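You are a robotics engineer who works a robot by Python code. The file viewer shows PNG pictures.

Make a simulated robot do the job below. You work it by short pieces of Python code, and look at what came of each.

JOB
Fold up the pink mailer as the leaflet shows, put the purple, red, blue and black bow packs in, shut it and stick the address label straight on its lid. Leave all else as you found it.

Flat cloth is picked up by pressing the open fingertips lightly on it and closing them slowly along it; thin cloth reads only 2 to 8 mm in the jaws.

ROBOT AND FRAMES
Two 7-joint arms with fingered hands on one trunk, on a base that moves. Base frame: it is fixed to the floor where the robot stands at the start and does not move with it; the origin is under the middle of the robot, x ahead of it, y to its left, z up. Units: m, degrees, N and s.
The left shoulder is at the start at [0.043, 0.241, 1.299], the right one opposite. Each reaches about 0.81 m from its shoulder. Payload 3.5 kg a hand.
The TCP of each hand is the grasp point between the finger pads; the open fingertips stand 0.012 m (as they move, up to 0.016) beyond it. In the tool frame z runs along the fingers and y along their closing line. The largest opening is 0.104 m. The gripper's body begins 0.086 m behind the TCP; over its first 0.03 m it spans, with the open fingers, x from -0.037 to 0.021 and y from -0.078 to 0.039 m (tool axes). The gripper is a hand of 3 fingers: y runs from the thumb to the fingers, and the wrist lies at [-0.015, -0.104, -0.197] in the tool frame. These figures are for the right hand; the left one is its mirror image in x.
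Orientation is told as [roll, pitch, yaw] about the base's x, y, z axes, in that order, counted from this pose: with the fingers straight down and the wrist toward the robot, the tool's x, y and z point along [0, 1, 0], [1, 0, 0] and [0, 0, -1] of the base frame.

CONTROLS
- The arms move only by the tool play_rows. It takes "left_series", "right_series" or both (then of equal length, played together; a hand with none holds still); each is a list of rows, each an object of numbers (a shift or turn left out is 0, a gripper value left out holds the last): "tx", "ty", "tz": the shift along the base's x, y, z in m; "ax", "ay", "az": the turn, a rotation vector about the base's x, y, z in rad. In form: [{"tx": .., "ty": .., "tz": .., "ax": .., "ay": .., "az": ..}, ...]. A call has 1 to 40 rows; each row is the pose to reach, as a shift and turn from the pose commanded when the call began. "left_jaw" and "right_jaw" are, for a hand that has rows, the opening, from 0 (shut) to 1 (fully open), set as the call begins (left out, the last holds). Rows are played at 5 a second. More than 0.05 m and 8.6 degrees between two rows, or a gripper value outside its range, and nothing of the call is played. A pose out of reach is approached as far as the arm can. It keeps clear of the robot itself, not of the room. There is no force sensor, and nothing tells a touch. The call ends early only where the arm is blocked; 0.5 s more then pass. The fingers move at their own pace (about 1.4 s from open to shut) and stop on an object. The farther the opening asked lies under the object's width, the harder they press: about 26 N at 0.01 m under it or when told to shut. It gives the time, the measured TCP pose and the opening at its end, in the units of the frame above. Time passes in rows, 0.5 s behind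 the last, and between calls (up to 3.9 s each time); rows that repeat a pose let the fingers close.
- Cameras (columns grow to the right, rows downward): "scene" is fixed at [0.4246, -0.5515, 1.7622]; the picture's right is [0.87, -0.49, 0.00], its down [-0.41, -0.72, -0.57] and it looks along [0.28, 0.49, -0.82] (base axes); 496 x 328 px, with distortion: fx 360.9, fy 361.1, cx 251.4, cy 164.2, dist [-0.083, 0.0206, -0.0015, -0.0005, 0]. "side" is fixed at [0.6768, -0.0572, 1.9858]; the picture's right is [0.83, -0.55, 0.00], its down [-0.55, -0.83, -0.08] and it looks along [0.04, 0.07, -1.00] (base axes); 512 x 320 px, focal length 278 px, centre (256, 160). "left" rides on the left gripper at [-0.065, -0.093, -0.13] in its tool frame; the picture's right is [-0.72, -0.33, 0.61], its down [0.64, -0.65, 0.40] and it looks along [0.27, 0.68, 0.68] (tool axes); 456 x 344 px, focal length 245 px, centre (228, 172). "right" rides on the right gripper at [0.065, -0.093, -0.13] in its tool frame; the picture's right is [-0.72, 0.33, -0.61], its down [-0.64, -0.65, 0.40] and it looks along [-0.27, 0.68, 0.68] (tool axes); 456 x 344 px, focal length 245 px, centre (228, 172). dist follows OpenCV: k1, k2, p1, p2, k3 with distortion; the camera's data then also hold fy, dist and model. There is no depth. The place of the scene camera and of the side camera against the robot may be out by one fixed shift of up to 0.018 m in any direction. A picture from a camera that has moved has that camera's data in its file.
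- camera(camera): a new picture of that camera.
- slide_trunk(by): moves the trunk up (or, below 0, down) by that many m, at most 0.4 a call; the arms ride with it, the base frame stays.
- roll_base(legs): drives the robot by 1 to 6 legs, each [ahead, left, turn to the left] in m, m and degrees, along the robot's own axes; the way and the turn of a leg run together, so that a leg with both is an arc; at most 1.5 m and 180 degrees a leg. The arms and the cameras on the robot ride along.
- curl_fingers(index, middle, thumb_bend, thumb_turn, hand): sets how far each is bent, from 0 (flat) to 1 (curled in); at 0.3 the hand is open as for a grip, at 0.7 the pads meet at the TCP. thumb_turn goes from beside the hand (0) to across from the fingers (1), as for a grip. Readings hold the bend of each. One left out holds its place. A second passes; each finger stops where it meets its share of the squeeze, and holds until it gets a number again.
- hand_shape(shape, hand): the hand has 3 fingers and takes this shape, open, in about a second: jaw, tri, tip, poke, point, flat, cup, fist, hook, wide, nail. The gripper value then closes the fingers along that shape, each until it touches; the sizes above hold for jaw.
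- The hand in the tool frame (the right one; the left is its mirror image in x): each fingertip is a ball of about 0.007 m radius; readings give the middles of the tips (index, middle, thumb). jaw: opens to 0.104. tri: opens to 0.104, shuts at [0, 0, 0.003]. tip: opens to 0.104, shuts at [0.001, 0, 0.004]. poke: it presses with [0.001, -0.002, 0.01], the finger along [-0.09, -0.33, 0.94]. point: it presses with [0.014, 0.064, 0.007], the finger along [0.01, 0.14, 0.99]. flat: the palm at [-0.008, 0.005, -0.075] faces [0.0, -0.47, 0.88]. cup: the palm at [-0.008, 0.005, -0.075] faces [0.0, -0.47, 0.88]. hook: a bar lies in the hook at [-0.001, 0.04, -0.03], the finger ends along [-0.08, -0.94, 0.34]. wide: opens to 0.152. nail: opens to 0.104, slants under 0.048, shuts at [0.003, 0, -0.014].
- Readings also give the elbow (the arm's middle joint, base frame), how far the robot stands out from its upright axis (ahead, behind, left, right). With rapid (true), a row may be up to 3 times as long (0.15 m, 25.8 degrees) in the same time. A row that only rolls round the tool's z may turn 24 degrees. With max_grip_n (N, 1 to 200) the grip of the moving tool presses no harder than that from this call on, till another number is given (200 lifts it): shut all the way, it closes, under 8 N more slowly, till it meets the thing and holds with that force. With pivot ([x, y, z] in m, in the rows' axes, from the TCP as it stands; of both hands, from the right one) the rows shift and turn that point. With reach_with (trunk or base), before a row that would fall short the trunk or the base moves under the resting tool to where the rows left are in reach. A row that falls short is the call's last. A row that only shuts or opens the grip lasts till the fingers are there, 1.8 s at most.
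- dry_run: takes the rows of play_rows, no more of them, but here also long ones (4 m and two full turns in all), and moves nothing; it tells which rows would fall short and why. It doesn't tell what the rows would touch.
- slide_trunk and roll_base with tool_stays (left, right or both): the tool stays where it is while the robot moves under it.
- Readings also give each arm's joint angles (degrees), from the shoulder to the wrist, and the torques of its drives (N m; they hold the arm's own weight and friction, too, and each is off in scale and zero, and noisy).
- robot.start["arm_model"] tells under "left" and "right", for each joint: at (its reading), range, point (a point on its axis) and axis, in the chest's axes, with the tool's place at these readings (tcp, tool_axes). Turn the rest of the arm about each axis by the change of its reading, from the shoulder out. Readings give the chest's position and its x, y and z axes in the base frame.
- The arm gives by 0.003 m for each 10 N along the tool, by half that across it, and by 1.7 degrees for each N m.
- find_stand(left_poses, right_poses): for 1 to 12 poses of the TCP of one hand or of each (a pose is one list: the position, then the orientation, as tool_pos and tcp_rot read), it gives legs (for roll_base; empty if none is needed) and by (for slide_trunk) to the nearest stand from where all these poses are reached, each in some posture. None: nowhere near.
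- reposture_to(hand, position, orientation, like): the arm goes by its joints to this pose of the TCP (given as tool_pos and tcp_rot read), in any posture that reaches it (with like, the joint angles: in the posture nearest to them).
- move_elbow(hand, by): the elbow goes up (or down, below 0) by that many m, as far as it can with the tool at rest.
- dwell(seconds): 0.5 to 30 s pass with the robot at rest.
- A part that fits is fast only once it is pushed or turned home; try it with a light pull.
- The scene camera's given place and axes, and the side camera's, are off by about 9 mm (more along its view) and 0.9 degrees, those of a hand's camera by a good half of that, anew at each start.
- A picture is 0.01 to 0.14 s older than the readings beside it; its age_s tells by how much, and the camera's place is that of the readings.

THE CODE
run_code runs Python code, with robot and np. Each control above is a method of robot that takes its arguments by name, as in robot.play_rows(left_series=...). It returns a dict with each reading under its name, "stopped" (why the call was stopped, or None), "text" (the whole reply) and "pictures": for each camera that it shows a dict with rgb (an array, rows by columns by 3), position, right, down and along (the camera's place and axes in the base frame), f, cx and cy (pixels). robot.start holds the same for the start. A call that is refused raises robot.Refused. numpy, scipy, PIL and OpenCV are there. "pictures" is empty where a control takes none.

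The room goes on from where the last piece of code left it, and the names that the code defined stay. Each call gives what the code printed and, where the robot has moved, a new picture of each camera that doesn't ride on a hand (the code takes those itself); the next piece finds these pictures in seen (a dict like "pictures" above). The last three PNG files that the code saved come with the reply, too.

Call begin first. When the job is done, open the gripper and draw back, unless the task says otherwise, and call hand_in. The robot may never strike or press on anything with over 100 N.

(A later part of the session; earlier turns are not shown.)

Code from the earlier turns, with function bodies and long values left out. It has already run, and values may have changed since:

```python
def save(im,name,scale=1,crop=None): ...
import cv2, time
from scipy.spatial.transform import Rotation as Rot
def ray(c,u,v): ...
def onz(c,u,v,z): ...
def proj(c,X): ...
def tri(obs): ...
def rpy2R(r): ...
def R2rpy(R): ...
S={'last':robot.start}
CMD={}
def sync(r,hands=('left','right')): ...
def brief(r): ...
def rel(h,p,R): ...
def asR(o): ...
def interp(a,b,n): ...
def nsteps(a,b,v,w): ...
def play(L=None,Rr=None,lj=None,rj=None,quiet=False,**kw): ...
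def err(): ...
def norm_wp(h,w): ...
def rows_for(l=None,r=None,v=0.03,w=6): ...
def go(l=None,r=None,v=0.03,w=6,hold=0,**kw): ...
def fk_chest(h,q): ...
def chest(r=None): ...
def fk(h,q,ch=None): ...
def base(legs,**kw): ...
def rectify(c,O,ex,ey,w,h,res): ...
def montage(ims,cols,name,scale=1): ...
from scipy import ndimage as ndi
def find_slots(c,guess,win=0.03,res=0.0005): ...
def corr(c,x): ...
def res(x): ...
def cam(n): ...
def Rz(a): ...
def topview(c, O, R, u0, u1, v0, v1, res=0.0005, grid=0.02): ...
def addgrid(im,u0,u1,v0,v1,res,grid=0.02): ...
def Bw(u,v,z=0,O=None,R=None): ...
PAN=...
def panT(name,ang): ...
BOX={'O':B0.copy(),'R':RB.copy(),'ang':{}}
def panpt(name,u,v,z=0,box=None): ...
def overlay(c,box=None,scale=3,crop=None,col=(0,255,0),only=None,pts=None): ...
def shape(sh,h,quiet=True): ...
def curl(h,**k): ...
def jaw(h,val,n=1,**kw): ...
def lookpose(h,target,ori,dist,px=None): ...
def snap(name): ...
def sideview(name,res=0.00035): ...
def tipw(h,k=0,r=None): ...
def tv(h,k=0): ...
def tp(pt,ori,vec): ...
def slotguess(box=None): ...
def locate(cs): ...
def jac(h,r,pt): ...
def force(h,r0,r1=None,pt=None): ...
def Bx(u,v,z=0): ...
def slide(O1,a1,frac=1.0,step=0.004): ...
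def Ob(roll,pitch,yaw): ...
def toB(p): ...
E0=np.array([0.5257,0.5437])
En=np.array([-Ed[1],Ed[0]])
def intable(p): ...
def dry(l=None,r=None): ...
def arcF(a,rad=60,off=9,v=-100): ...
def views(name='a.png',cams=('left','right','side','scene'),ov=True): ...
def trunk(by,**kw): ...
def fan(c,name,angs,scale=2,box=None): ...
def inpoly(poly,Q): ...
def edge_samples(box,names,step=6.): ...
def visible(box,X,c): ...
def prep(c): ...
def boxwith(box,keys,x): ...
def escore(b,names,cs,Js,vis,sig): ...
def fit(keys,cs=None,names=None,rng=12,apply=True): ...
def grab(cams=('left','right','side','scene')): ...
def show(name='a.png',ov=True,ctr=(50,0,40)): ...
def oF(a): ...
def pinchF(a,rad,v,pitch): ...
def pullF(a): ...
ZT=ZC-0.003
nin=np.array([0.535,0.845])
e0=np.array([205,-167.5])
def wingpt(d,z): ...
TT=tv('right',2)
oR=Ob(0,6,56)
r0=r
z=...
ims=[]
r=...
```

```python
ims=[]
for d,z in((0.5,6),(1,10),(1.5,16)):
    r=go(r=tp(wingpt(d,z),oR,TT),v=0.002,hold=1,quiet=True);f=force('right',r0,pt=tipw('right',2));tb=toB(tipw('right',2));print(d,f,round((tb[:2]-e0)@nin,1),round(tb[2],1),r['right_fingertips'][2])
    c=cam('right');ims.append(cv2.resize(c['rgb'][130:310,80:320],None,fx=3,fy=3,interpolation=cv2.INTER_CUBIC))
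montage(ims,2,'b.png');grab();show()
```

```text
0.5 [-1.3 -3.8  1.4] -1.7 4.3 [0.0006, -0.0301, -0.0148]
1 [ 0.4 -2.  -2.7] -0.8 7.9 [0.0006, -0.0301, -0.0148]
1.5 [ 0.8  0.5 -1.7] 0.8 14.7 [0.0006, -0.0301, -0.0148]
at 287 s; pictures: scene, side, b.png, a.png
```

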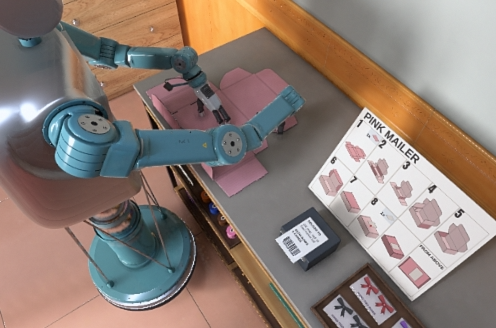

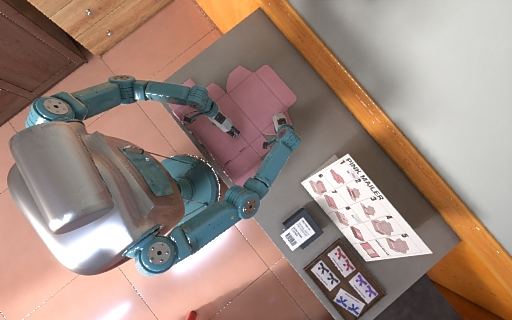

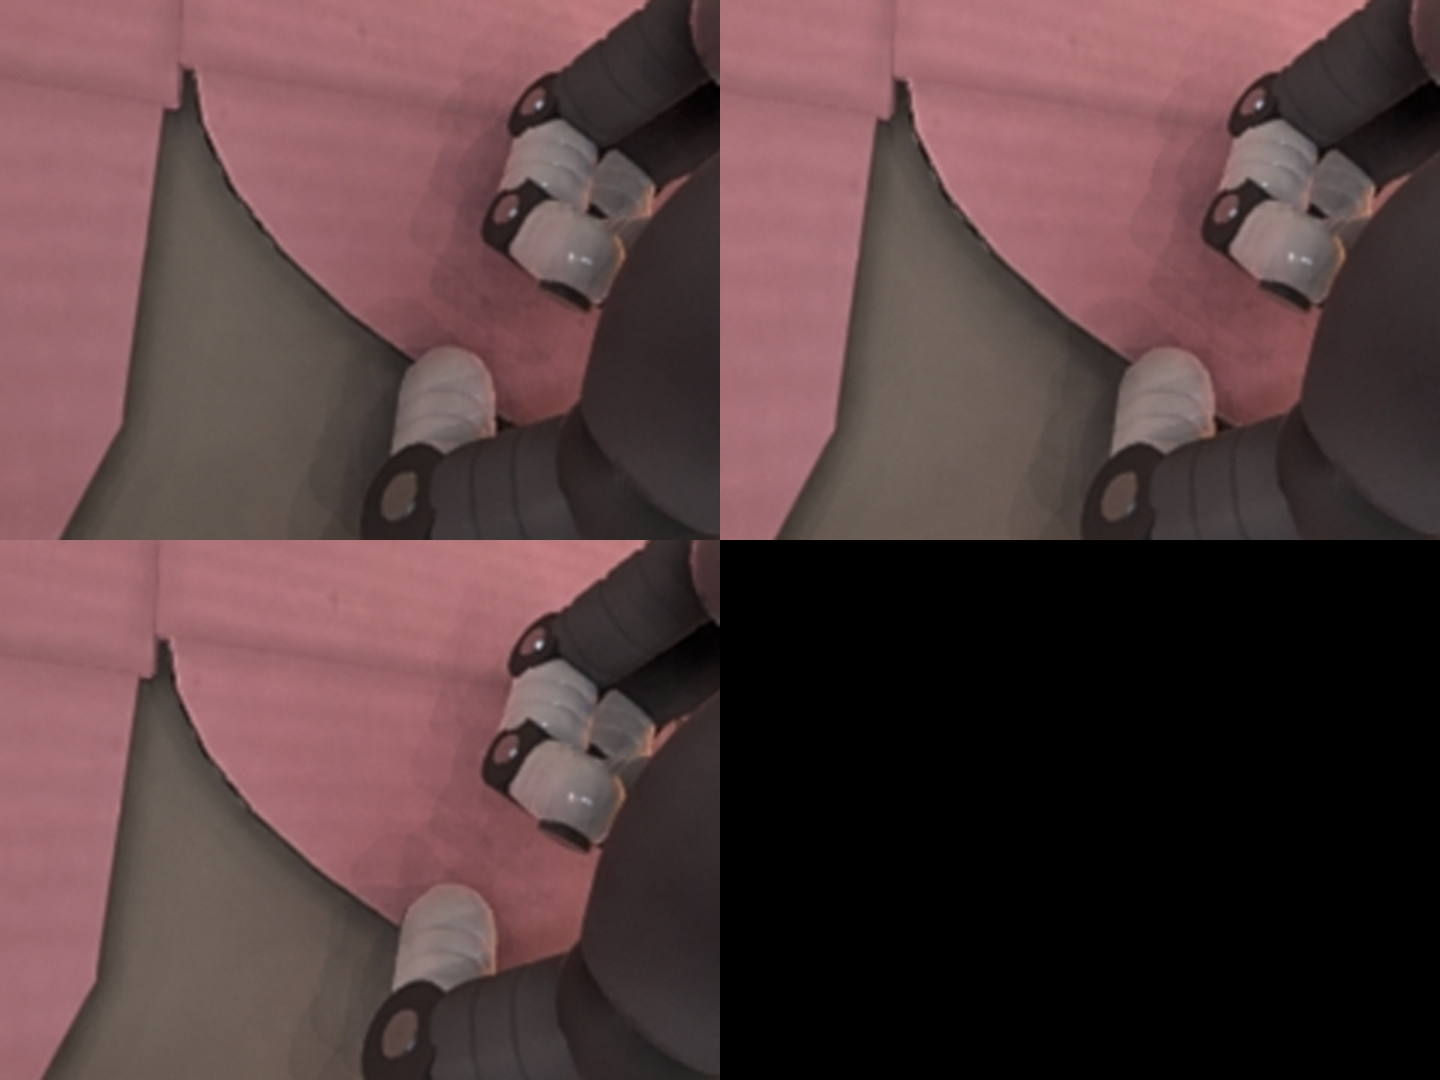

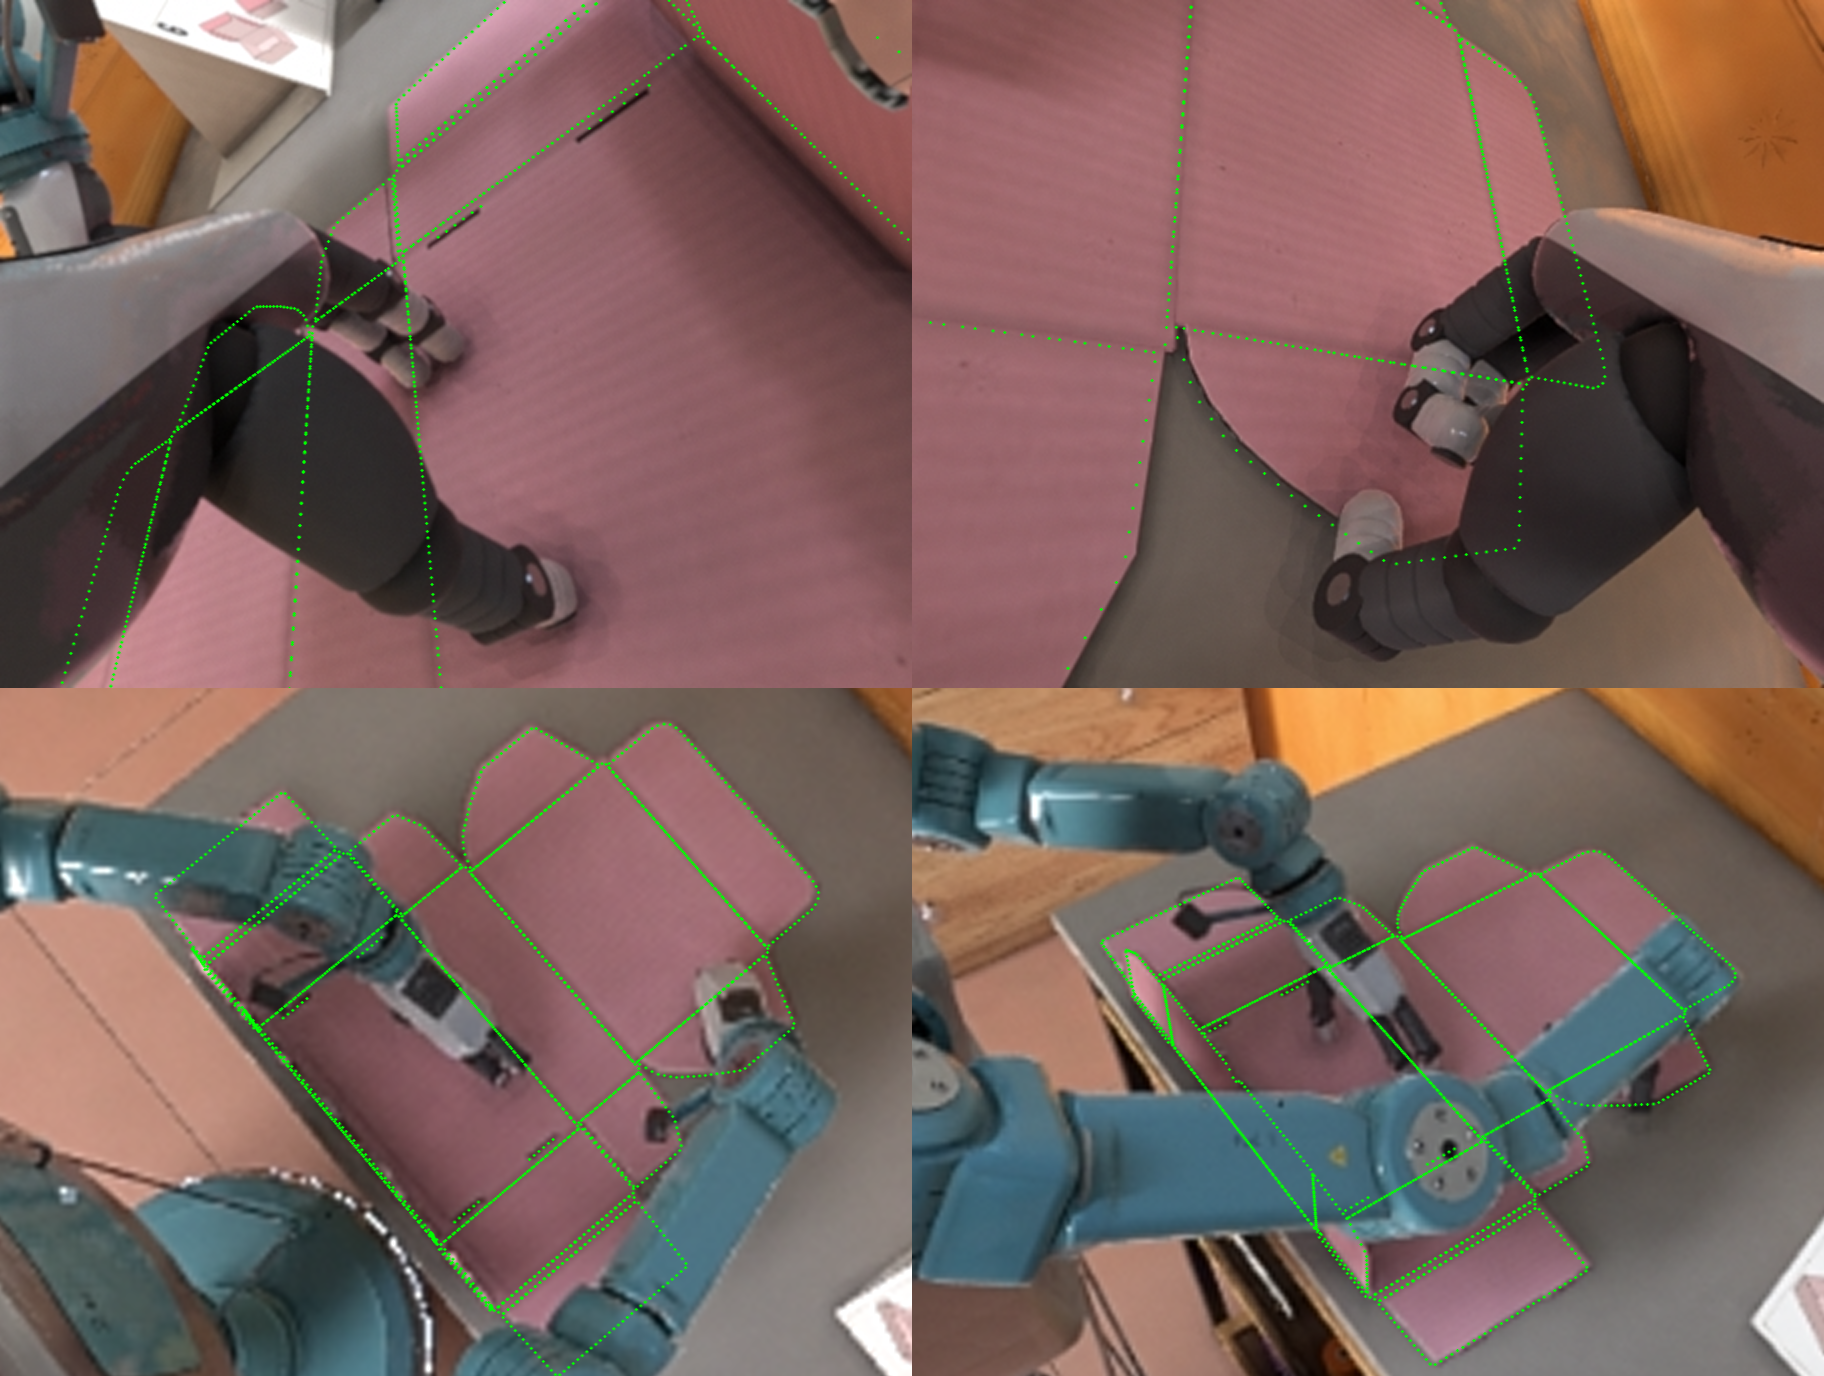

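```python
r=go(r=tp(wingpt(-30,110),Ob(0,0,56),TT),l=(Bx(48,0,50),None),v=0.02,quiet=True)
def twolink(a,b,l1,l2,out):
    d=b-a;D=np.linalg.norm(d);e=d/D
    if D>=l1+l2: return a+e*D*l1/(l1+l2)
    x=(D*D+l1*l1-l2*l2)/(2*D);hh=np.sqrt(max(l1*l1-x*x,0));n=out-e*(out@e);return a+e*x+n/np.linalg.norm(n)*hh
def handspheres(h,tips):
    t=np.array(tips,float).copy()
    if h=='left': t[:,0]*=-1
    caps=[]
    for nm,m,l1,l2,tip in(('idx',np.array([.010,.030,-.079]),.0505,.0345,t[0]),('mid',np.array([-.010,.031,-.081]),.050,.042,t[1])):
        pip=twolink(m,tip,l1,l2,np.array([0,1,.35]));caps+=[(nm+'1',m,pip,.0085),(nm+'2',pip,tip+(pip-tip)*0.3,.0075),(nm+'T',tip,tip,.0072)]
        caps.append(('palm',m,np.array([m[0]-.008,-.050,-.122]),.012))
    b=np.array([.008,-.032,-.092]);ip=twolink(b,t[2],.079,.021,np.array([0,-1,.4]));mc=b+(ip-b)*0.52+np.array([0,-.003,0])
    caps+=[('thb0',b,mc,.014),('thb1',mc,ip,.010),('thbT',ip,t[2],.0085),('palm',np.array([-.008,0,-.090]),np.array([-.014,-.045,-.107]),.014),
      ('cuff',np.array([-.015,-.060,-.140]),np.array([-.015,-.075,-.16]),.036),('wrist',np.array([-.015,-.104,-.197]),np.array([-.015,-.104,-.197]),.046),
      ('cam',np.array([.068,-.099,-.136]),np.array([.068,-.099,-.136]),.020),('brk',np.array([.0,-.08,-.15]),np.array([.065,-.095,-.14]),.008)]
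    C=[];Rd=[];N=[]
    for nm,a,b_,rad in caps:
        k=max(1,int(np.linalg.norm(b_-a)/0.005)+1)
        for s_ in np.linspace(0,1,k+1 if k>1 else 1): C.append(a+(b_-a)*s_);Rd.append(rad);N.append(nm)
    C=np.array(C)
    if h=='left': C[:,0]*=-1
    return C,np.array(Rd),np.array(N)
def paneldist(n,X,box):
    R,t=panT(n,box['ang']);Xl=((X-box['O'])@box['R']*1000-t)@R;poly=np.array(PAN[n][3],float);Q=Xl[:,:2]
    d2=np.full(len(Q),1e9)
    for i in range(len(poly)):
        a,b=poly[i],poly[(i+1)%len(poly)];s_=np.clip((Q-a)@(b-a)/((b-a)@(b-a)),0,1);d2=np.minimum(d2,np.linalg.norm(Q-a-s_[:,None]*(b-a),axis=1))
    d2[inpoly(poly,Q)]=0
    return np.hypot(d2,np.maximum(np.abs(Xl[:,2]+1.3)-1.3,0))
TIPS={'open':[[0.006,0.059,0.003],[-0.011,0.059,0.004],[0,-0.06,0.002]],'shut':[[0.006,0.006,0.004],[-0.011,0.006,0.004],[0,-0.008,0.003]],
'point':[[0.014,0.066,0.001],[-0.009,-0.007,-0.052],[0.018,0.033,-0.027]],'poke':[[0.002,0.003,0.004],[-0.01,-0.004,-0.042],[0.011,0.002,-0.039]]}
def tipsof(h,k):
    if isinstance(k,str): t=np.array(TIPS[k],float)
    elif np.isscalar(k): t=np.array(TIPS['shut'])+(np.array(TIPS['open'])-np.array(TIPS['shut']))*k
    else: return np.array(k,float)
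    if h=='left': t[:,0]*=-1
    return t
def world_spheres(h,pose,tips=None):
    C,Rd,N=handspheres(h,S['last'][h+'_fingertips'] if tips is None else tipsof(h,tips));return pose[0]+C@asR(pose[1]).T,Rd,N
def clear(h,pose,tips=None,ang=None,box=None,other=None,thr=10,pr=True):
    box=dict(box or BOX)
    if ang is not None: box['ang']={**box['ang'],**ang}
    X,Rd,N=world_spheres(h,pose,tips);out=[]
    ds={n:paneldist(n,X,box)-Rd*1000 for n in PAN}
    ds['TABLE']=np.hypot(np.maximum(-(X[:,:2]-E0)@En,0),np.maximum(X[:,2]-ZT,0))*1000-Rd*1000
    if other is not None:
        X2,R2,N2=world_spheres('left' if h=='right' else 'right',*other);D=np.linalg.norm(X[:,None]-X2[None],axis=2)-R2[None];ds['OTHER']=(D.min(1)-Rd)*1000
    for n,d in ds.items():
        for part in np.unique(N[d<thr]): out.append((round(float(d[N==part].min()),1),str(part),n))
    out.sort()
    if pr: print('  ',h[0],' '.join(f'{p}/{n}:{d}' for d,p,n in out[:9]))
    return out
def axes(z,y):
    z=np.array(z,float);z/=np.linalg.norm(z);y=np.array(y,float);y-=z*(y@z);y/=np.linalg.norm(y);return BOX['R']@np.array([np.cross(y,z),y,z]).T
def Rv(a): return BOX['R']@Rot.from_euler('y',-a,degrees=True).as_matrix()@BOX['R'].T   # turns with the back wall
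def Ru(a): return BOX['R']@Rot.from_euler('x',a,degrees=True).as_matrix()@BOX['R'].T
grab();fit(['yaw','v','u','front'],rng=6)
# scoop poses
FT=np.array([-0.002,0.059,0.004])
for yaw in(90,70,56):
  for dn in(0,15):
    a,b=np.radians(yaw),np.radians(dn);o=axes([np.cos(a)*np.cos(b),np.sin(a)*np.cos(b),-np.sin(b)],[0,0,-1])
    print(yaw,dn,np.round(R2rpy(o)),end=' ');dry(r=[(Bx(150,-230,150),Ob(0,0,56)),tp(Bx(195,-140,12),o,FT)])
```

```text
fit [0.6582 0.2152 0.8042] 7.4 {'front': 101.8}
solution.py:74: UserWarning: Gimbal lock detected. Setting third angle to zero since it is not possible to uniquely determine all angles.
90 0 [83. 90.  0.] right hand would fall short: row 2 (row 2: the arm is stretched; short by 0.038 m and 47.0 degrees; the last pose is in reach with the trunk moved by -0.1 m; with reach_with the robot looks for a place from which the rows are in reach)
90 15 [  0.  75. -83.] every row is in reach
70 0 [103.  90.   0.] every row is in reach
70 15 [  -0.   75. -103.] every row is in reach
56 0 [117.  90.   0.] every row is in reach
56 15 [  -0.   75. -117.] every row is in reach
at 289 s; pictures: scene, side
```

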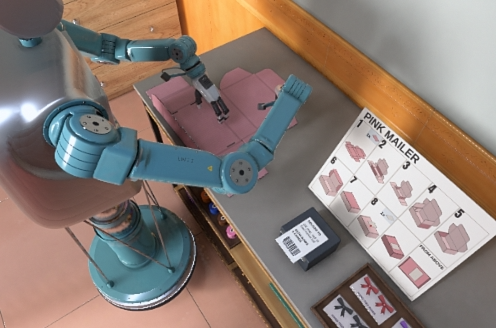

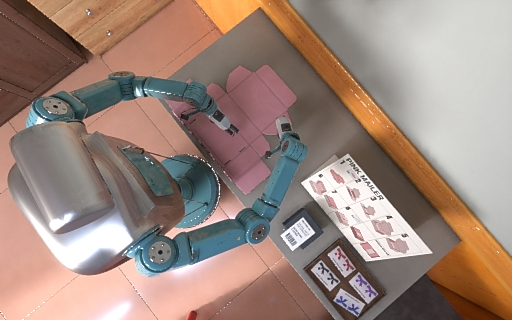

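```python
import warnings;warnings.filterwarnings('ignore')
r=go(l=(Bx(-10,170,170),Ob(0,10,-60)),quiet=True,hold=1)
grab();fit(['yaw','v','u','front'],rng=10);show()
```

```text
fit [0.6582 0.2152 0.8042] 7.2 {'front': 86.8}
at 291 s; pictures: scene, side, a.png
```

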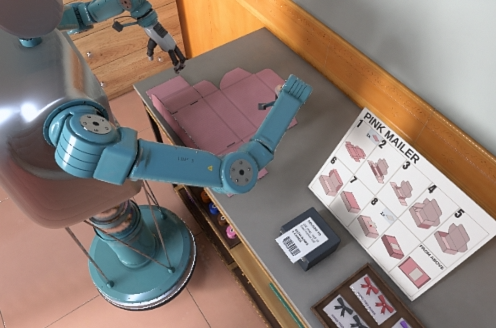

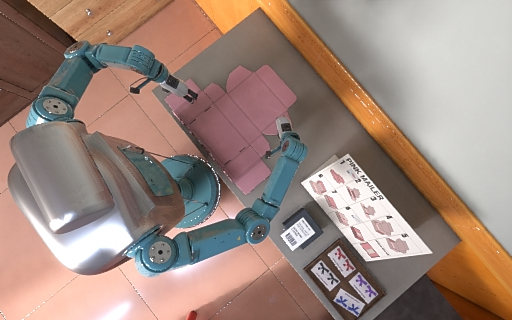

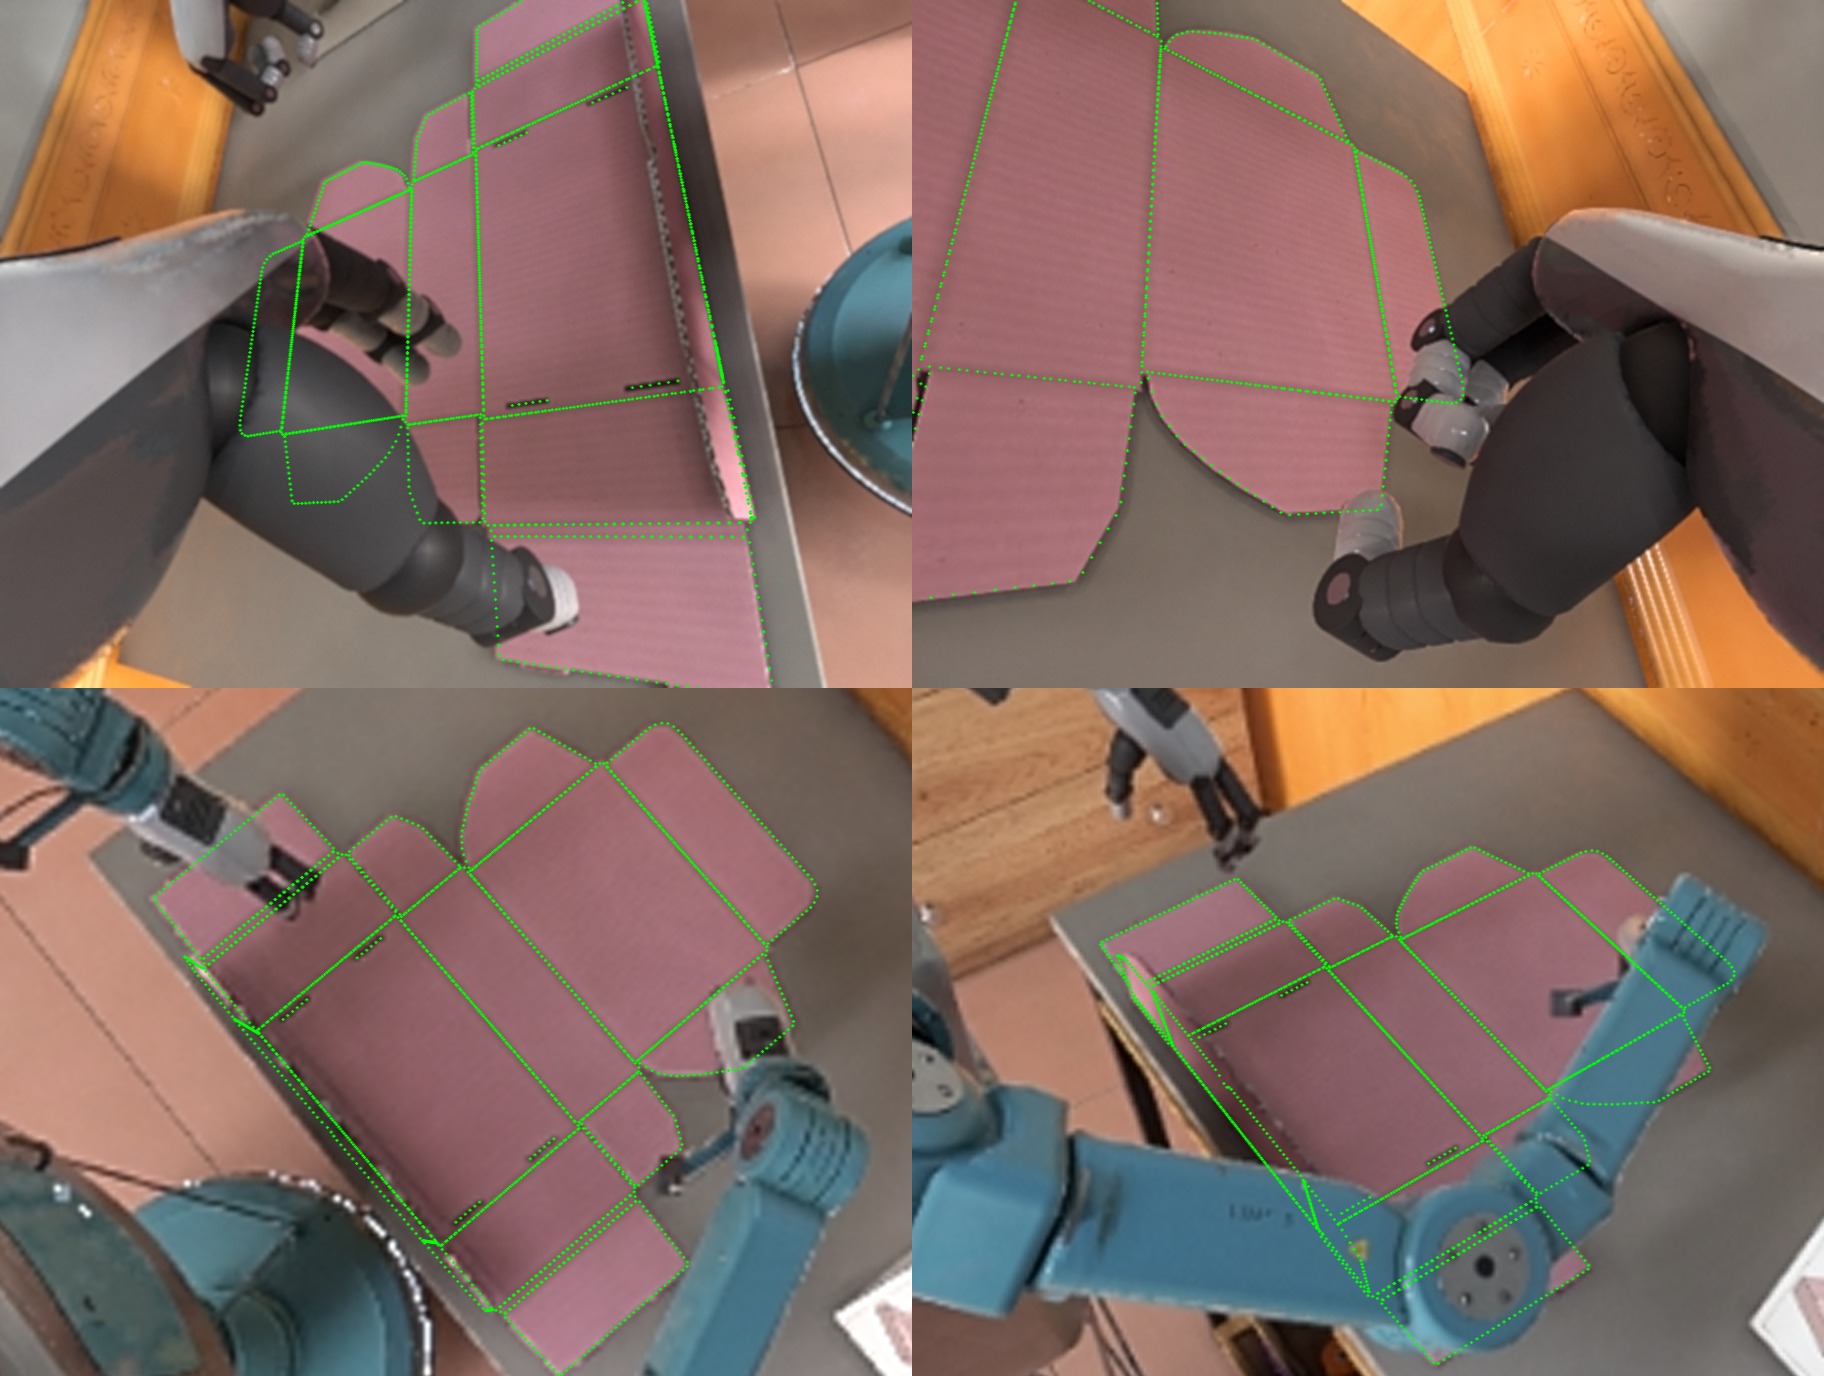

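```python
def free_samples(box,names,step=4.):
    P_=[];T_=[]
    for n in names:
        poly=np.array(PAN[n][3],float);R,t=panT(n,box['ang'])
        hs=[(np.array(PAN[m][1],float),np.array(PAN[m][2],float)) for m in PAN if PAN[m][0] and (m==n or PAN[m][0]==n)]
        for i in range(len(poly)):
            a,b=poly[i],poly[(i+1)%len(poly)]
            if any(abs((a-p)@[-x[1],x[0]])<.6 and abs((b-p)@[-x[1],x[0]])<.6 for p,x in hs): continue
            k=max(1,int(np.linalg.norm(b-a)/step));ts=(np.arange(k)+0.5)/k
            Q=np.c_[a+(b-a)*ts[:,None],np.full(k,-1.3)];d=np.r_[(b-a)/np.linalg.norm(b-a),0]
            P_.append(box['O']+(Q@R.T+t)@box['R'].T/1000);T_.append(np.tile(box['R']@R@d,(k,1)))
    return np.vstack(P_),np.vstack(T_)
def prepc(c):
    im=cv2.GaussianBlur(c['rgb'].astype(np.float32),(0,0),0.6);ch=(im[...,0]-im[...,1]+0.7*np.minimum(im[...,2]-im[...,1],10))/(im.sum(2)+20)
    pink=(ch>0.075)&(im[...,2]>im[...,1]*0.93)
    near=cv2.dilate(cv2.morphologyEx(pink.astype(np.uint8),cv2.MORPH_OPEN,np.ones((2,2))),np.ones((7,7))).astype(np.float32)
    ch=np.clip(ch,0.02,0.14);gx=cv2.Sobel(ch,cv2.CV_32F,1,0)/8;gy=cv2.Sobel(ch,cv2.CV_32F,0,1)/8
    J=np.stack([gx*gx,gx*gy,gy*gy],-1);mag=np.sqrt(J[...,0]+J[...,2]);J=J*(np.tanh(mag/0.015)/np.maximum(mag,1e-5)**2*near*(mag>0.003))[...,None]
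    return cv2.GaussianBlur(J,(0,0),1.8)
def afit(key,lo,hi,names=None,cams=None,step=1.0,apply=True):
    names=names or [key];cs=[S['c'][n] for n in (cams or S['c'])];Js=[prepc(c) for c in cs];vals=np.arange(lo,hi+1e-6,step);scs=[]
    keys=key if isinstance(key,(list,tuple)) else [key]
    for val in vals:
        b=dict(BOX);b['ang']={**BOX['ang'],**{k:val for k in keys}};X,T=free_samples(b,names);row=[]
        for c,J in zip(cs,Js):
            vi=visible(b,X+0.003*(c['position']-X)/np.linalg.norm(c['position']-X,axis=1)[:,None],c)&((X-c['position'])@c['along']>0.04)
            if not vi.any(): row.append(0);continue
            uv=proj(c,X[vi]);d=proj(c,X[vi]+T[vi]*0.002)-uv;ln=np.linalg.norm(d,axis=1)+1e-9;d/=ln[:,None]
            v_=[ndi.map_coordinates(J[...,k],[uv[:,1]-0.5,uv[:,0]-0.5],order=1,cval=0) for k in range(3)]
            nn=v_[0]*d[:,1]**2-2*v_[1]*d[:,0]*d[:,1]+v_[2]*d[:,0]**2;tt=v_[0]+v_[2]-nn
            row.append(((nn-0.5*tt)*np.minimum(ln,3)).sum())
        scs.append(row)
    scs=np.array(scs);best=float(vals[np.argmax(scs.sum(1))])
    print(key,best,{n:(float(vals[np.argmax(scs[:,i])]),round(float(scs[:,i].max()-np.median(scs[:,i])),1)) for i,n in enumerate(cams or S['c'])})
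    if apply: BOX['ang']={**BOX['ang'],**{k:best for k in keys}}
    return best
afit('front',75,115);show()
```

```text
front 98.0 {'left': (99.0, 57.2), 'right': (75.0, 0.0), 'side': (93.0, 7.8), 'scene': (75.0, 10.6)}
at 291 s; pictures: a.png
```

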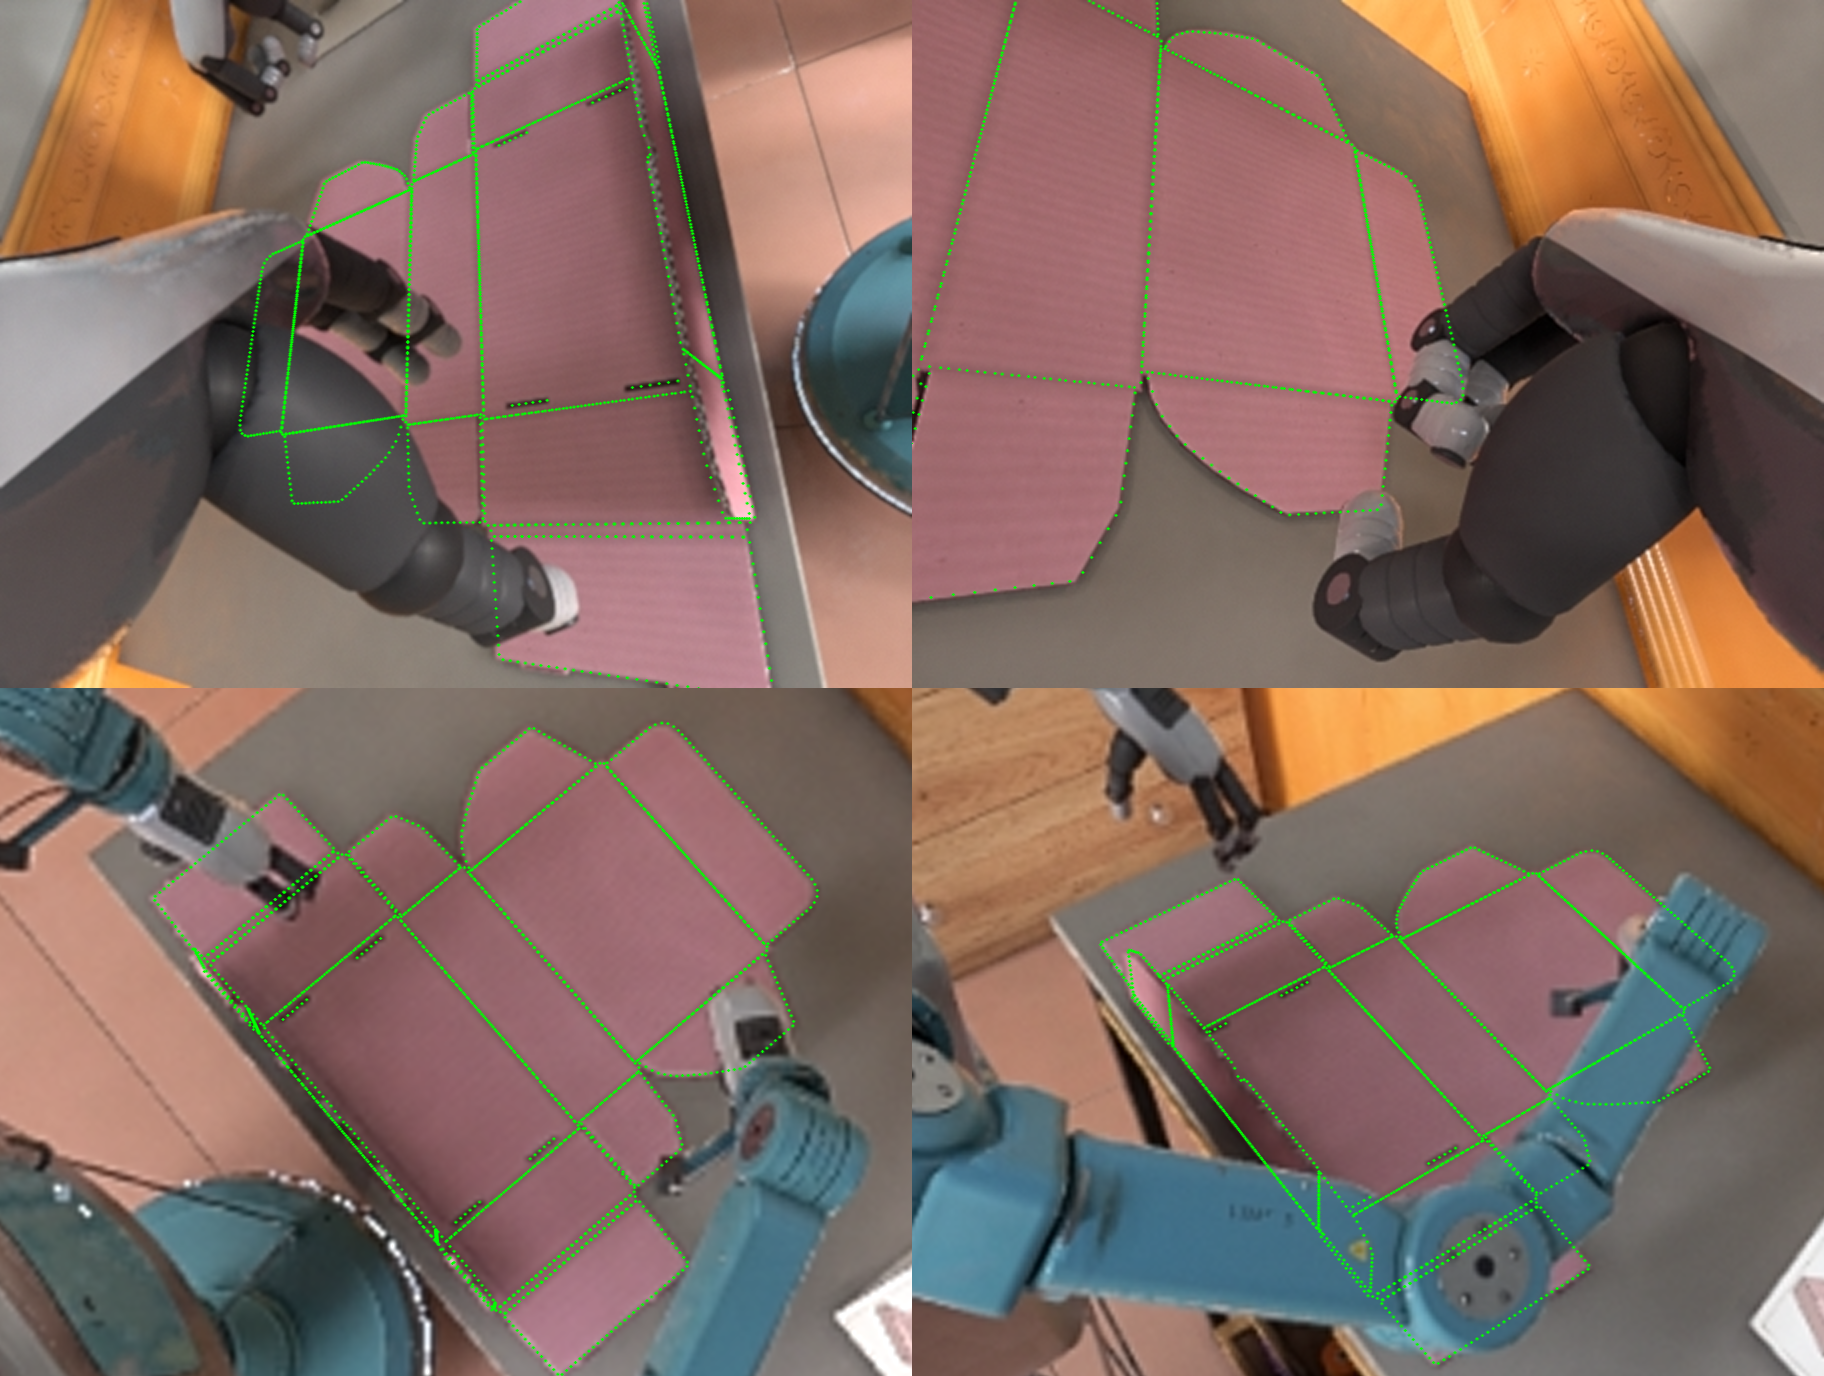

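```python
BOX['ang']={'front':97}
def withang(**a): b=dict(BOX);b['ang']={**BOX['ang'],**a};return b
FT=np.array([-0.002,0.059,0.004])
def scoopR(th):
    zx=np.interp(th,[0,60,100,125],[.09,.08,0.0,-.03]);zz=np.interp(th,[0,60,100,125],[-.15,-.12,-.15,-.22]);ph=np.radians(np.interp(th,[0,70,100,125],[0,68,90,98]))
    return axes([zx,1,zz],[np.sin(ph),0,-np.cos(ph)])
def scoop(th,v=-100,u=187,dl=11,off=-10): return tp(panpt('lid',u,v,off,withang(back=th,lid=dl)),scoopR(th),FT)
for th_ in(5,15,30,60,80,100,112,124):
    print(th_,end='');clear('right',scoop(th_),'open',ang=dict(back=th_,lid=11,wingR=12),thr=14)
hold1=(Bx(42,-50,6),Rv(14)@Ob(0,0,-72))
for th_ in(80,100,105):
    print('hold',th_,end='');clear('left',hold1,0.8,ang=dict(back=th_,lid=11,wingR=12),other=(scoop(th_),'open'),thr=20)
```

```text
5   r mid1/wingR:-8.5 idx1/wingR:-7.8 idx2/wingR:-7.5 mid2/wingR:-5.3 mid2/lid:-4.6 idx2/lid:-3.9 midT/lid:-1.5 midT/TABLE:1.4 idxT/lid:1.6
15   r mid1/wingR:-8.5 idx1/wingR:-7.8 idx2/wingR:-7.5 mid2/wingR:-5.2 mid2/lid:-4.7 idx2/lid:-4.1 midT/lid:-1.6 idxT/lid:1.6 midT/wingR:7.0
30   r mid1/wingR:-8.5 idx1/wingR:-8.0 idx2/wingR:-7.5 mid2/wingR:-4.9 mid2/lid:-4.6 idx2/lid:-4.3 midT/lid:-1.6 idxT/lid:1.7 palm/wingR:6.2
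60   r idx1/wingR:-8.5 mid1/wingR:-8.5 idx2/wingR:-7.5 mid2/wingR:-4.2 idx2/lid:-4.1 mid2/lid:-4.1 midT/lid:-1.8 palm/wingR:1.4 idxT/lid:1.8
80   r idx1/wingR:-8.5 mid1/wingR:-7.4 idx2/wingR:-6.0 palm/wingR:-6.0 mid2/wingR:-3.5 mid2/lid:-3.4 idx2/lid:-2.8 midT/lid:-2.2 idxT/lid:2.3
100   r palm/wingR:-7.1 idx1/wingR:-4.9 mid1/wingR:-3.3 mid2/wingR:-3.1 mid2/lid:-3.0 midT/lid:-3.0 idx2/wingR:-1.7 idx2/lid:-0.7 idxT/lid:3.1
112   r midT/lid:-4.1 mid2/wingR:-3.4 mid2/lid:-3.2 palm/wingR:-2.5 mid1/wingR:-0.6 idx1/wingR:1.1 idx2/lid:1.5 idx2/wingR:1.5 idxT/lid:4.1
124   r midT/lid:-5.1 mid2/wingR:-3.5 mid2/lid:-3.2 palm/wingR:3.3 mid1/wingR:3.5 midT/wingR:3.7 idx2/lid:3.8 idx2/wingR:3.8 idx1/wingR:5.1
hold 80   l thbT/base:-8.3 thbT/TABLE:-5.3 idxT/base:-2.1 idxT/TABLE:0.9 midT/base:1.1 midT/TABLE:4.1 midT/back:5.4 idx2/base:7.5 thb1/base:8.1
hold 100   l thbT/base:-8.3 wrist/lid:-5.9 thbT/TABLE:-5.3 wrist/tuck:-4.7 cuff/lid:-2.5 idxT/base:-2.1 idxT/TABLE:0.9 midT/base:1.1 mid1/back:2.5
hold 105   l wrist/lid:-24.9 wrist/tuck:-23.2 cuff/lid:-16.4 thbT/base:-8.3 thbT/TABLE:-5.3 palm/lid:-3.0 idxT/base:-2.1 mid1/back:-2.0 mid2/back:-1.0
at 291 s; pictures: none, as the robot has not moved
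```

```python
OP=0.62;FT=np.array([-0.002,0.006+0.053*OP,0.004])
def scoopR(th):
    ph=np.interp(th,[0,70,100,125],[0,72,92,100])
    zin=np.interp(th,[5,20,125],[-.15,0.0,0.0]);zr=np.interp(th,[0,60,100,125],[.10,.02,-0.10,-.2])
    return Rv(ph)@axes([zr,1,zin],[0,0,-1])
def scoop(th,v=-100,u=187,dl=11,off=-10.5): return tp(panpt('lid',u,v,off,withang(back=th,lid=dl)),scoopR(th),FT)
for th_ in(8,15,30,60,80,100,112,124):
    print(th_,end='');clear('right',scoop(th_),OP,ang=dict(back=th_,lid=11,wingR=4),thr=14)
hold1=(Bx(40,-45,6),Ob(14,0,-72))
for th_ in(80,90,100):
    print('hold',th_,end='');clear('left',(Bx(40,-45,16),hold1[1]),0.8,ang=dict(back=th_,lid=11,wingR=4),other=(scoop(th_),OP),thr=20)
pin=(Bx(-74,-40,52),Ob(0,0,0))
for th_ in(112,124):
    print('pin',th_,end='');clear('left',pin,'shut',ang=dict(back=th_,lid=11,wingR=4),other=(scoop(th_),OP),thr=20)
```

```text
8   r idx1/wingR:-5.5 mid1/TABLE:-4.2 mid2/TABLE:-3.2 midT/lid:-1.0 mid2/lid:1.1 mid2/wingR:1.1 mid1/wingR:1.8 idxT/lid:2.1 idx2/lid:2.2
15   r idx1/wingR:-1.3 midT/lid:-0.9 mid2/lid:2.0 mid2/wingR:2.0 idxT/lid:2.1 idx2/lid:2.9 idx2/wingR:2.9 mid1/wingR:4.9 mid1/TABLE:5.1
30   r midT/lid:-0.9 idx1/wingR:1.5 idxT/lid:2.1 mid2/lid:2.7 mid2/wingR:2.7 idx2/lid:3.4 idx2/wingR:3.5 midT/wingR:7.0 palm/wingR:7.1
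60   r midT/lid:-0.8 idx1/wingR:1.3 idxT/lid:2.0 mid2/lid:2.9 mid2/wingR:2.9 idx2/lid:3.4 idx2/wingR:3.4 palm/wingR:5.3 midT/wingR:6.7
80   r midT/lid:-1.2 idx1/wingR:1.9 idxT/lid:2.4 mid2/lid:2.6 mid2/wingR:2.6 palm/wingR:2.8 idx2/lid:3.9 idx2/wingR:4.1 midT/wingR:6.1
100   r midT/lid:-2.2 palm/wingR:0.4 mid2/lid:1.8 mid2/wingR:1.8 idxT/lid:3.3 idx1/wingR:4.1 idx2/lid:5.1 midT/wingR:5.1 idx2/wingR:5.3
112   r midT/lid:-3.4 palm/wingR:-0.8 mid2/lid:0.9 mid2/wingR:0.9 midT/wingR:4.3 idxT/lid:4.4 idx2/lid:6.4 idx2/wingR:6.7 mid1/wingR:6.7
124   r midT/lid:-4.4 mid2/lid:0.1 mid2/wingR:0.1 palm/wingR:1.6 thb1/front:2.7 midT/wingR:3.6 thbT/front:3.9 thb1/feR:4.8 idxT/lid:5.3
hold 80   l idxT/base:4.2 thbT/base:5.4 idxT/TABLE:7.2 midT/base:7.6 midT/back:8.1 thbT/TABLE:8.4 midT/TABLE:10.6 mid2/back:12.2 idx2/base:13.8
hold 90   l idxT/base:4.2 thbT/base:5.4 midT/back:5.8 idxT/TABLE:7.2 midT/base:7.6 mid2/back:7.8 thbT/TABLE:8.4 midT/TABLE:10.6 mid1/back:12.3
hold 100   l wrist/tuck:-11.8 wrist/lid:-11.1 cuff/lid:-6.9 mid1/back:2.5 mid2/back:2.9 midT/back:3.0 palm/lid:3.4 idxT/base:4.2 thbT/base:5.4
pin 112   l thbT/front:-2.2 idxT/front:-2.1 midT/front:-2.1 idx2/front:-0.8 mid2/front:3.2 idx1/front:6.5 thb1/front:10.3 mid1/front:18.9
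pin 124   l cuff/tuck:-9.0 palm/lid:-5.8 mid1/lid:-2.3 thbT/front:-2.2 idxT/front:-2.1 midT/front:-2.1 idx2/front:-0.8 idx1/lid:-0.2 mid2/front:3.2
at 291 s; pictures: none, as the robot has not moved
```

```python
def emu(poses,stand,dz=0):
    x,y,hd=S['last']['robot x, y, heading'];Rr_=Rz(np.radians(hd-stand[2]))
    return [(np.array([x,y,-dz])+Rr_@(np.array(p)-np.array([stand[0],stand[1],0])),Rr_@asR(R)) for p,R in poses]
def dryq(l=None,r=None):
    a={};n=max(len(l or []),len(r or []))
    if l: a['left_series']=[rel('left',*x) for x in (l+[l[-1]]*n)[:n]]
    if r: a['right_series']=[rel('right',*x) for x in (r+[r[-1]]*n)[:n]]
    t=robot.dry_run(**a)['text'];t=' | '.join(x[:150] for x in t.split('\n') if 'fingertips at' not in x);return 'OK' if t.startswith('every row') else t
Lp=[(Bx(-74,-40,110),Ob(0,3,0)),(Bx(-74,-40,52),Ob(0,3,0)),(Bx(-55,-40,165),Ob(0,8,0)),(Bx(-74,-40,110),Ob(0,3,0)),(Bx(40,-45,60),Ob(14,0,-72)),(Bx(40,-45,6),Ob(14,0,-72)),(Bx(-74,-40,110),Ob(0,-15,0)),(Bx(-74,-40,52),Ob(0,-15,0))]
Rp=[(Bx(150,-230,150),Ob(0,0,56)),(Bx(185,-210,110),scoopR(5))]+[scoop(t,v=-104) for t in(8,30,60,90,124)]
for st,dz in(((0.29,0.05,6),0),((0.29,0.05,6),-0.04),((0.28,0.0,10),0),((0.28,0.0,10),-0.04),((0.27,0.08,10),-0.02),((0.25,0.06,6),-0.06)):
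    print(st,dz,'\n  L',dryq(l=emu(Lp,st,dz)),'\n  R',dryq(r=emu(Rp,st,dz)))
```

```text
(0.29, 0.05, 6) 0 
  L left hand would fall short: row 7, 8 (row 7: the arm would meet the robot's body; short by 0.03 m and 14.0 degrees; the last pose is in reach with the 
  R OK
(0.29, 0.05, 6) -0.04 
  L left hand would fall short: row 1, 2, 4, 5, 7, 8 (row 1: joint 4 at its end (1 is at the shoulder); short by 0.054 m and 29.0 degrees; the last pose i 
  R OK
(0.28, 0.0, 10) 0 
  L left hand would fall short: row 7 (row 7: joint 4 at its end (1 is at the shoulder); short by 0.013 m and 5.0 degrees; another posture of the arm reac 
  R OK
(0.28, 0.0, 10) -0.04 
  L left hand would fall short: row 1, 4, 7, 8 (row 1: joint 4 at its end (1 is at the shoulder); short by 0.025 m and 18.0 degrees; another posture of th 
  R OK
(0.27, 0.08, 10) -0.02 
  L left hand would fall short: row 7, 8 (row 7: the arm would meet the robot's body; short by 0.031 m and 14.0 degrees; the last pose is in reach with th 
  R OK
(0.25, 0.06, 6) -0.06 
  L left hand would fall short: row 7, 8 (row 7: the arm would meet the robot's body; short by 0.012 m and 5.0 degrees; the last pose is in reach with the 
  R OK
at 291 s; pictures: scene, side
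```

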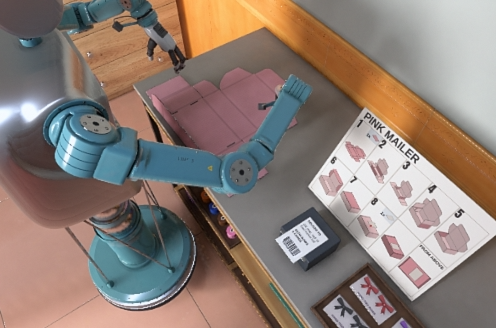

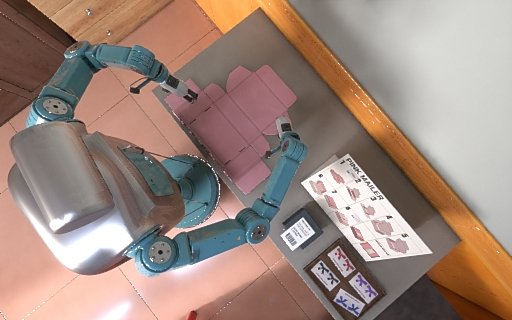

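```python
def tostand(x,y,hd,**kw):
    x0,y0,h0=S['last']['robot x, y, heading'];a=np.radians((h0+hd)/2);d=np.array([x-x0,y-y0])
    return base([[float(d@[np.cos(a),np.sin(a)]),float(d@[-np.sin(a),np.cos(a)]),float(hd-h0)]],**kw)
r=go(l=(Bx(-40,60,150),Ob(0,0,-20)),r=(Bx(140,-200,150),Ob(0,0,56)),quiet=True)
shape('jaw','right')
tostand(0.262,0.04,6,tool_stays='both');trunk(-0.02)
jaw('right',OP,n=3);print(tv('right',0),tv('right',1))
pre=tp(Bx(187,-200,120),scoopR(5),FT)
print(dryq(r=[pre]))
r=go(r=pre,w=7);print(r['right_elbow'])
grab();show()
```

```text
right jaw [0.32, 0.35, 0.33, 0.97] [[0.0051, 0.0556, 0.0044], [-0.0109, 0.0519, 0.004], [0.0015, -0.0596, 0.0022]] 0.0953 None
t=295.2 stopped=None
 left: [0.6116 0.2715 0.952 ] [0.1, -0.1, -12.7] gap 0.082 q [32.9, 31.7, -47.6, 143.9, 20.5, -103.4, 46.7]
 right: [0.8223 0.0343 0.9525] [0.0, 0.0, 63.0] gap 0.0946 q [55.9, 33.5, -43.1, 91.0, 67.9, -73.8, -19.5]
[0.2704, 0.1282, 5.6] [0.3061, 0.1347, 1.2313]
t=296.2 stopped=None
 left: [0.6133 0.2701 0.9286] [-0.2, 0.8, -12.6] gap 0.082 q [22.6, 21.3, -37.1, 143.7, 13.1, -107.8, 32.1]
 right: [0.8222 0.0356 0.9338] [-0.1, 0.0, 63.0] gap 0.0946 q [54.0, 32.2, -39.2, 92.6, 65.5, -76.4, -19.8]
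[0.3113, 0.1358, 1.2124] [0.9877, 0.0983, -0.1213]
right jaw 0.62 [0.46, 0.45, 0.47, 0.99] [[0.0058, 0.0389, 0.0043], [-0.011, 0.0401, 0.0037], [0.0001, -0.0398, 0.0028]] 0.0621 None
[0.0058 0.0389 0.0043] [-0.011   0.0401  0.0037]
OK
t=302.6 stopped=None
 left: [0.6136 0.2702 0.9282] [-0.2, 0.8, -12.6] gap 0.082 q [22.6, 21.3, -37.2, 143.6, 13.1, -107.8, 32.1]
 right: [0.8667 0.0403 0.9625] [32.7, 80.6, -56.1] gap 0.0624 q [50.5, 22.6, -16.8, 70.8, 72.2, -92.0, 107.9]
 err left [ 0.3  0.1 -0.4] [0. 0. 0.] err right [-0.6 -1.3 -0.8] [ 0.1  0.1 -0.3]
[0.5773, -0.186, 1.0214]
at 303 s; pictures: scene, side, a.png
```

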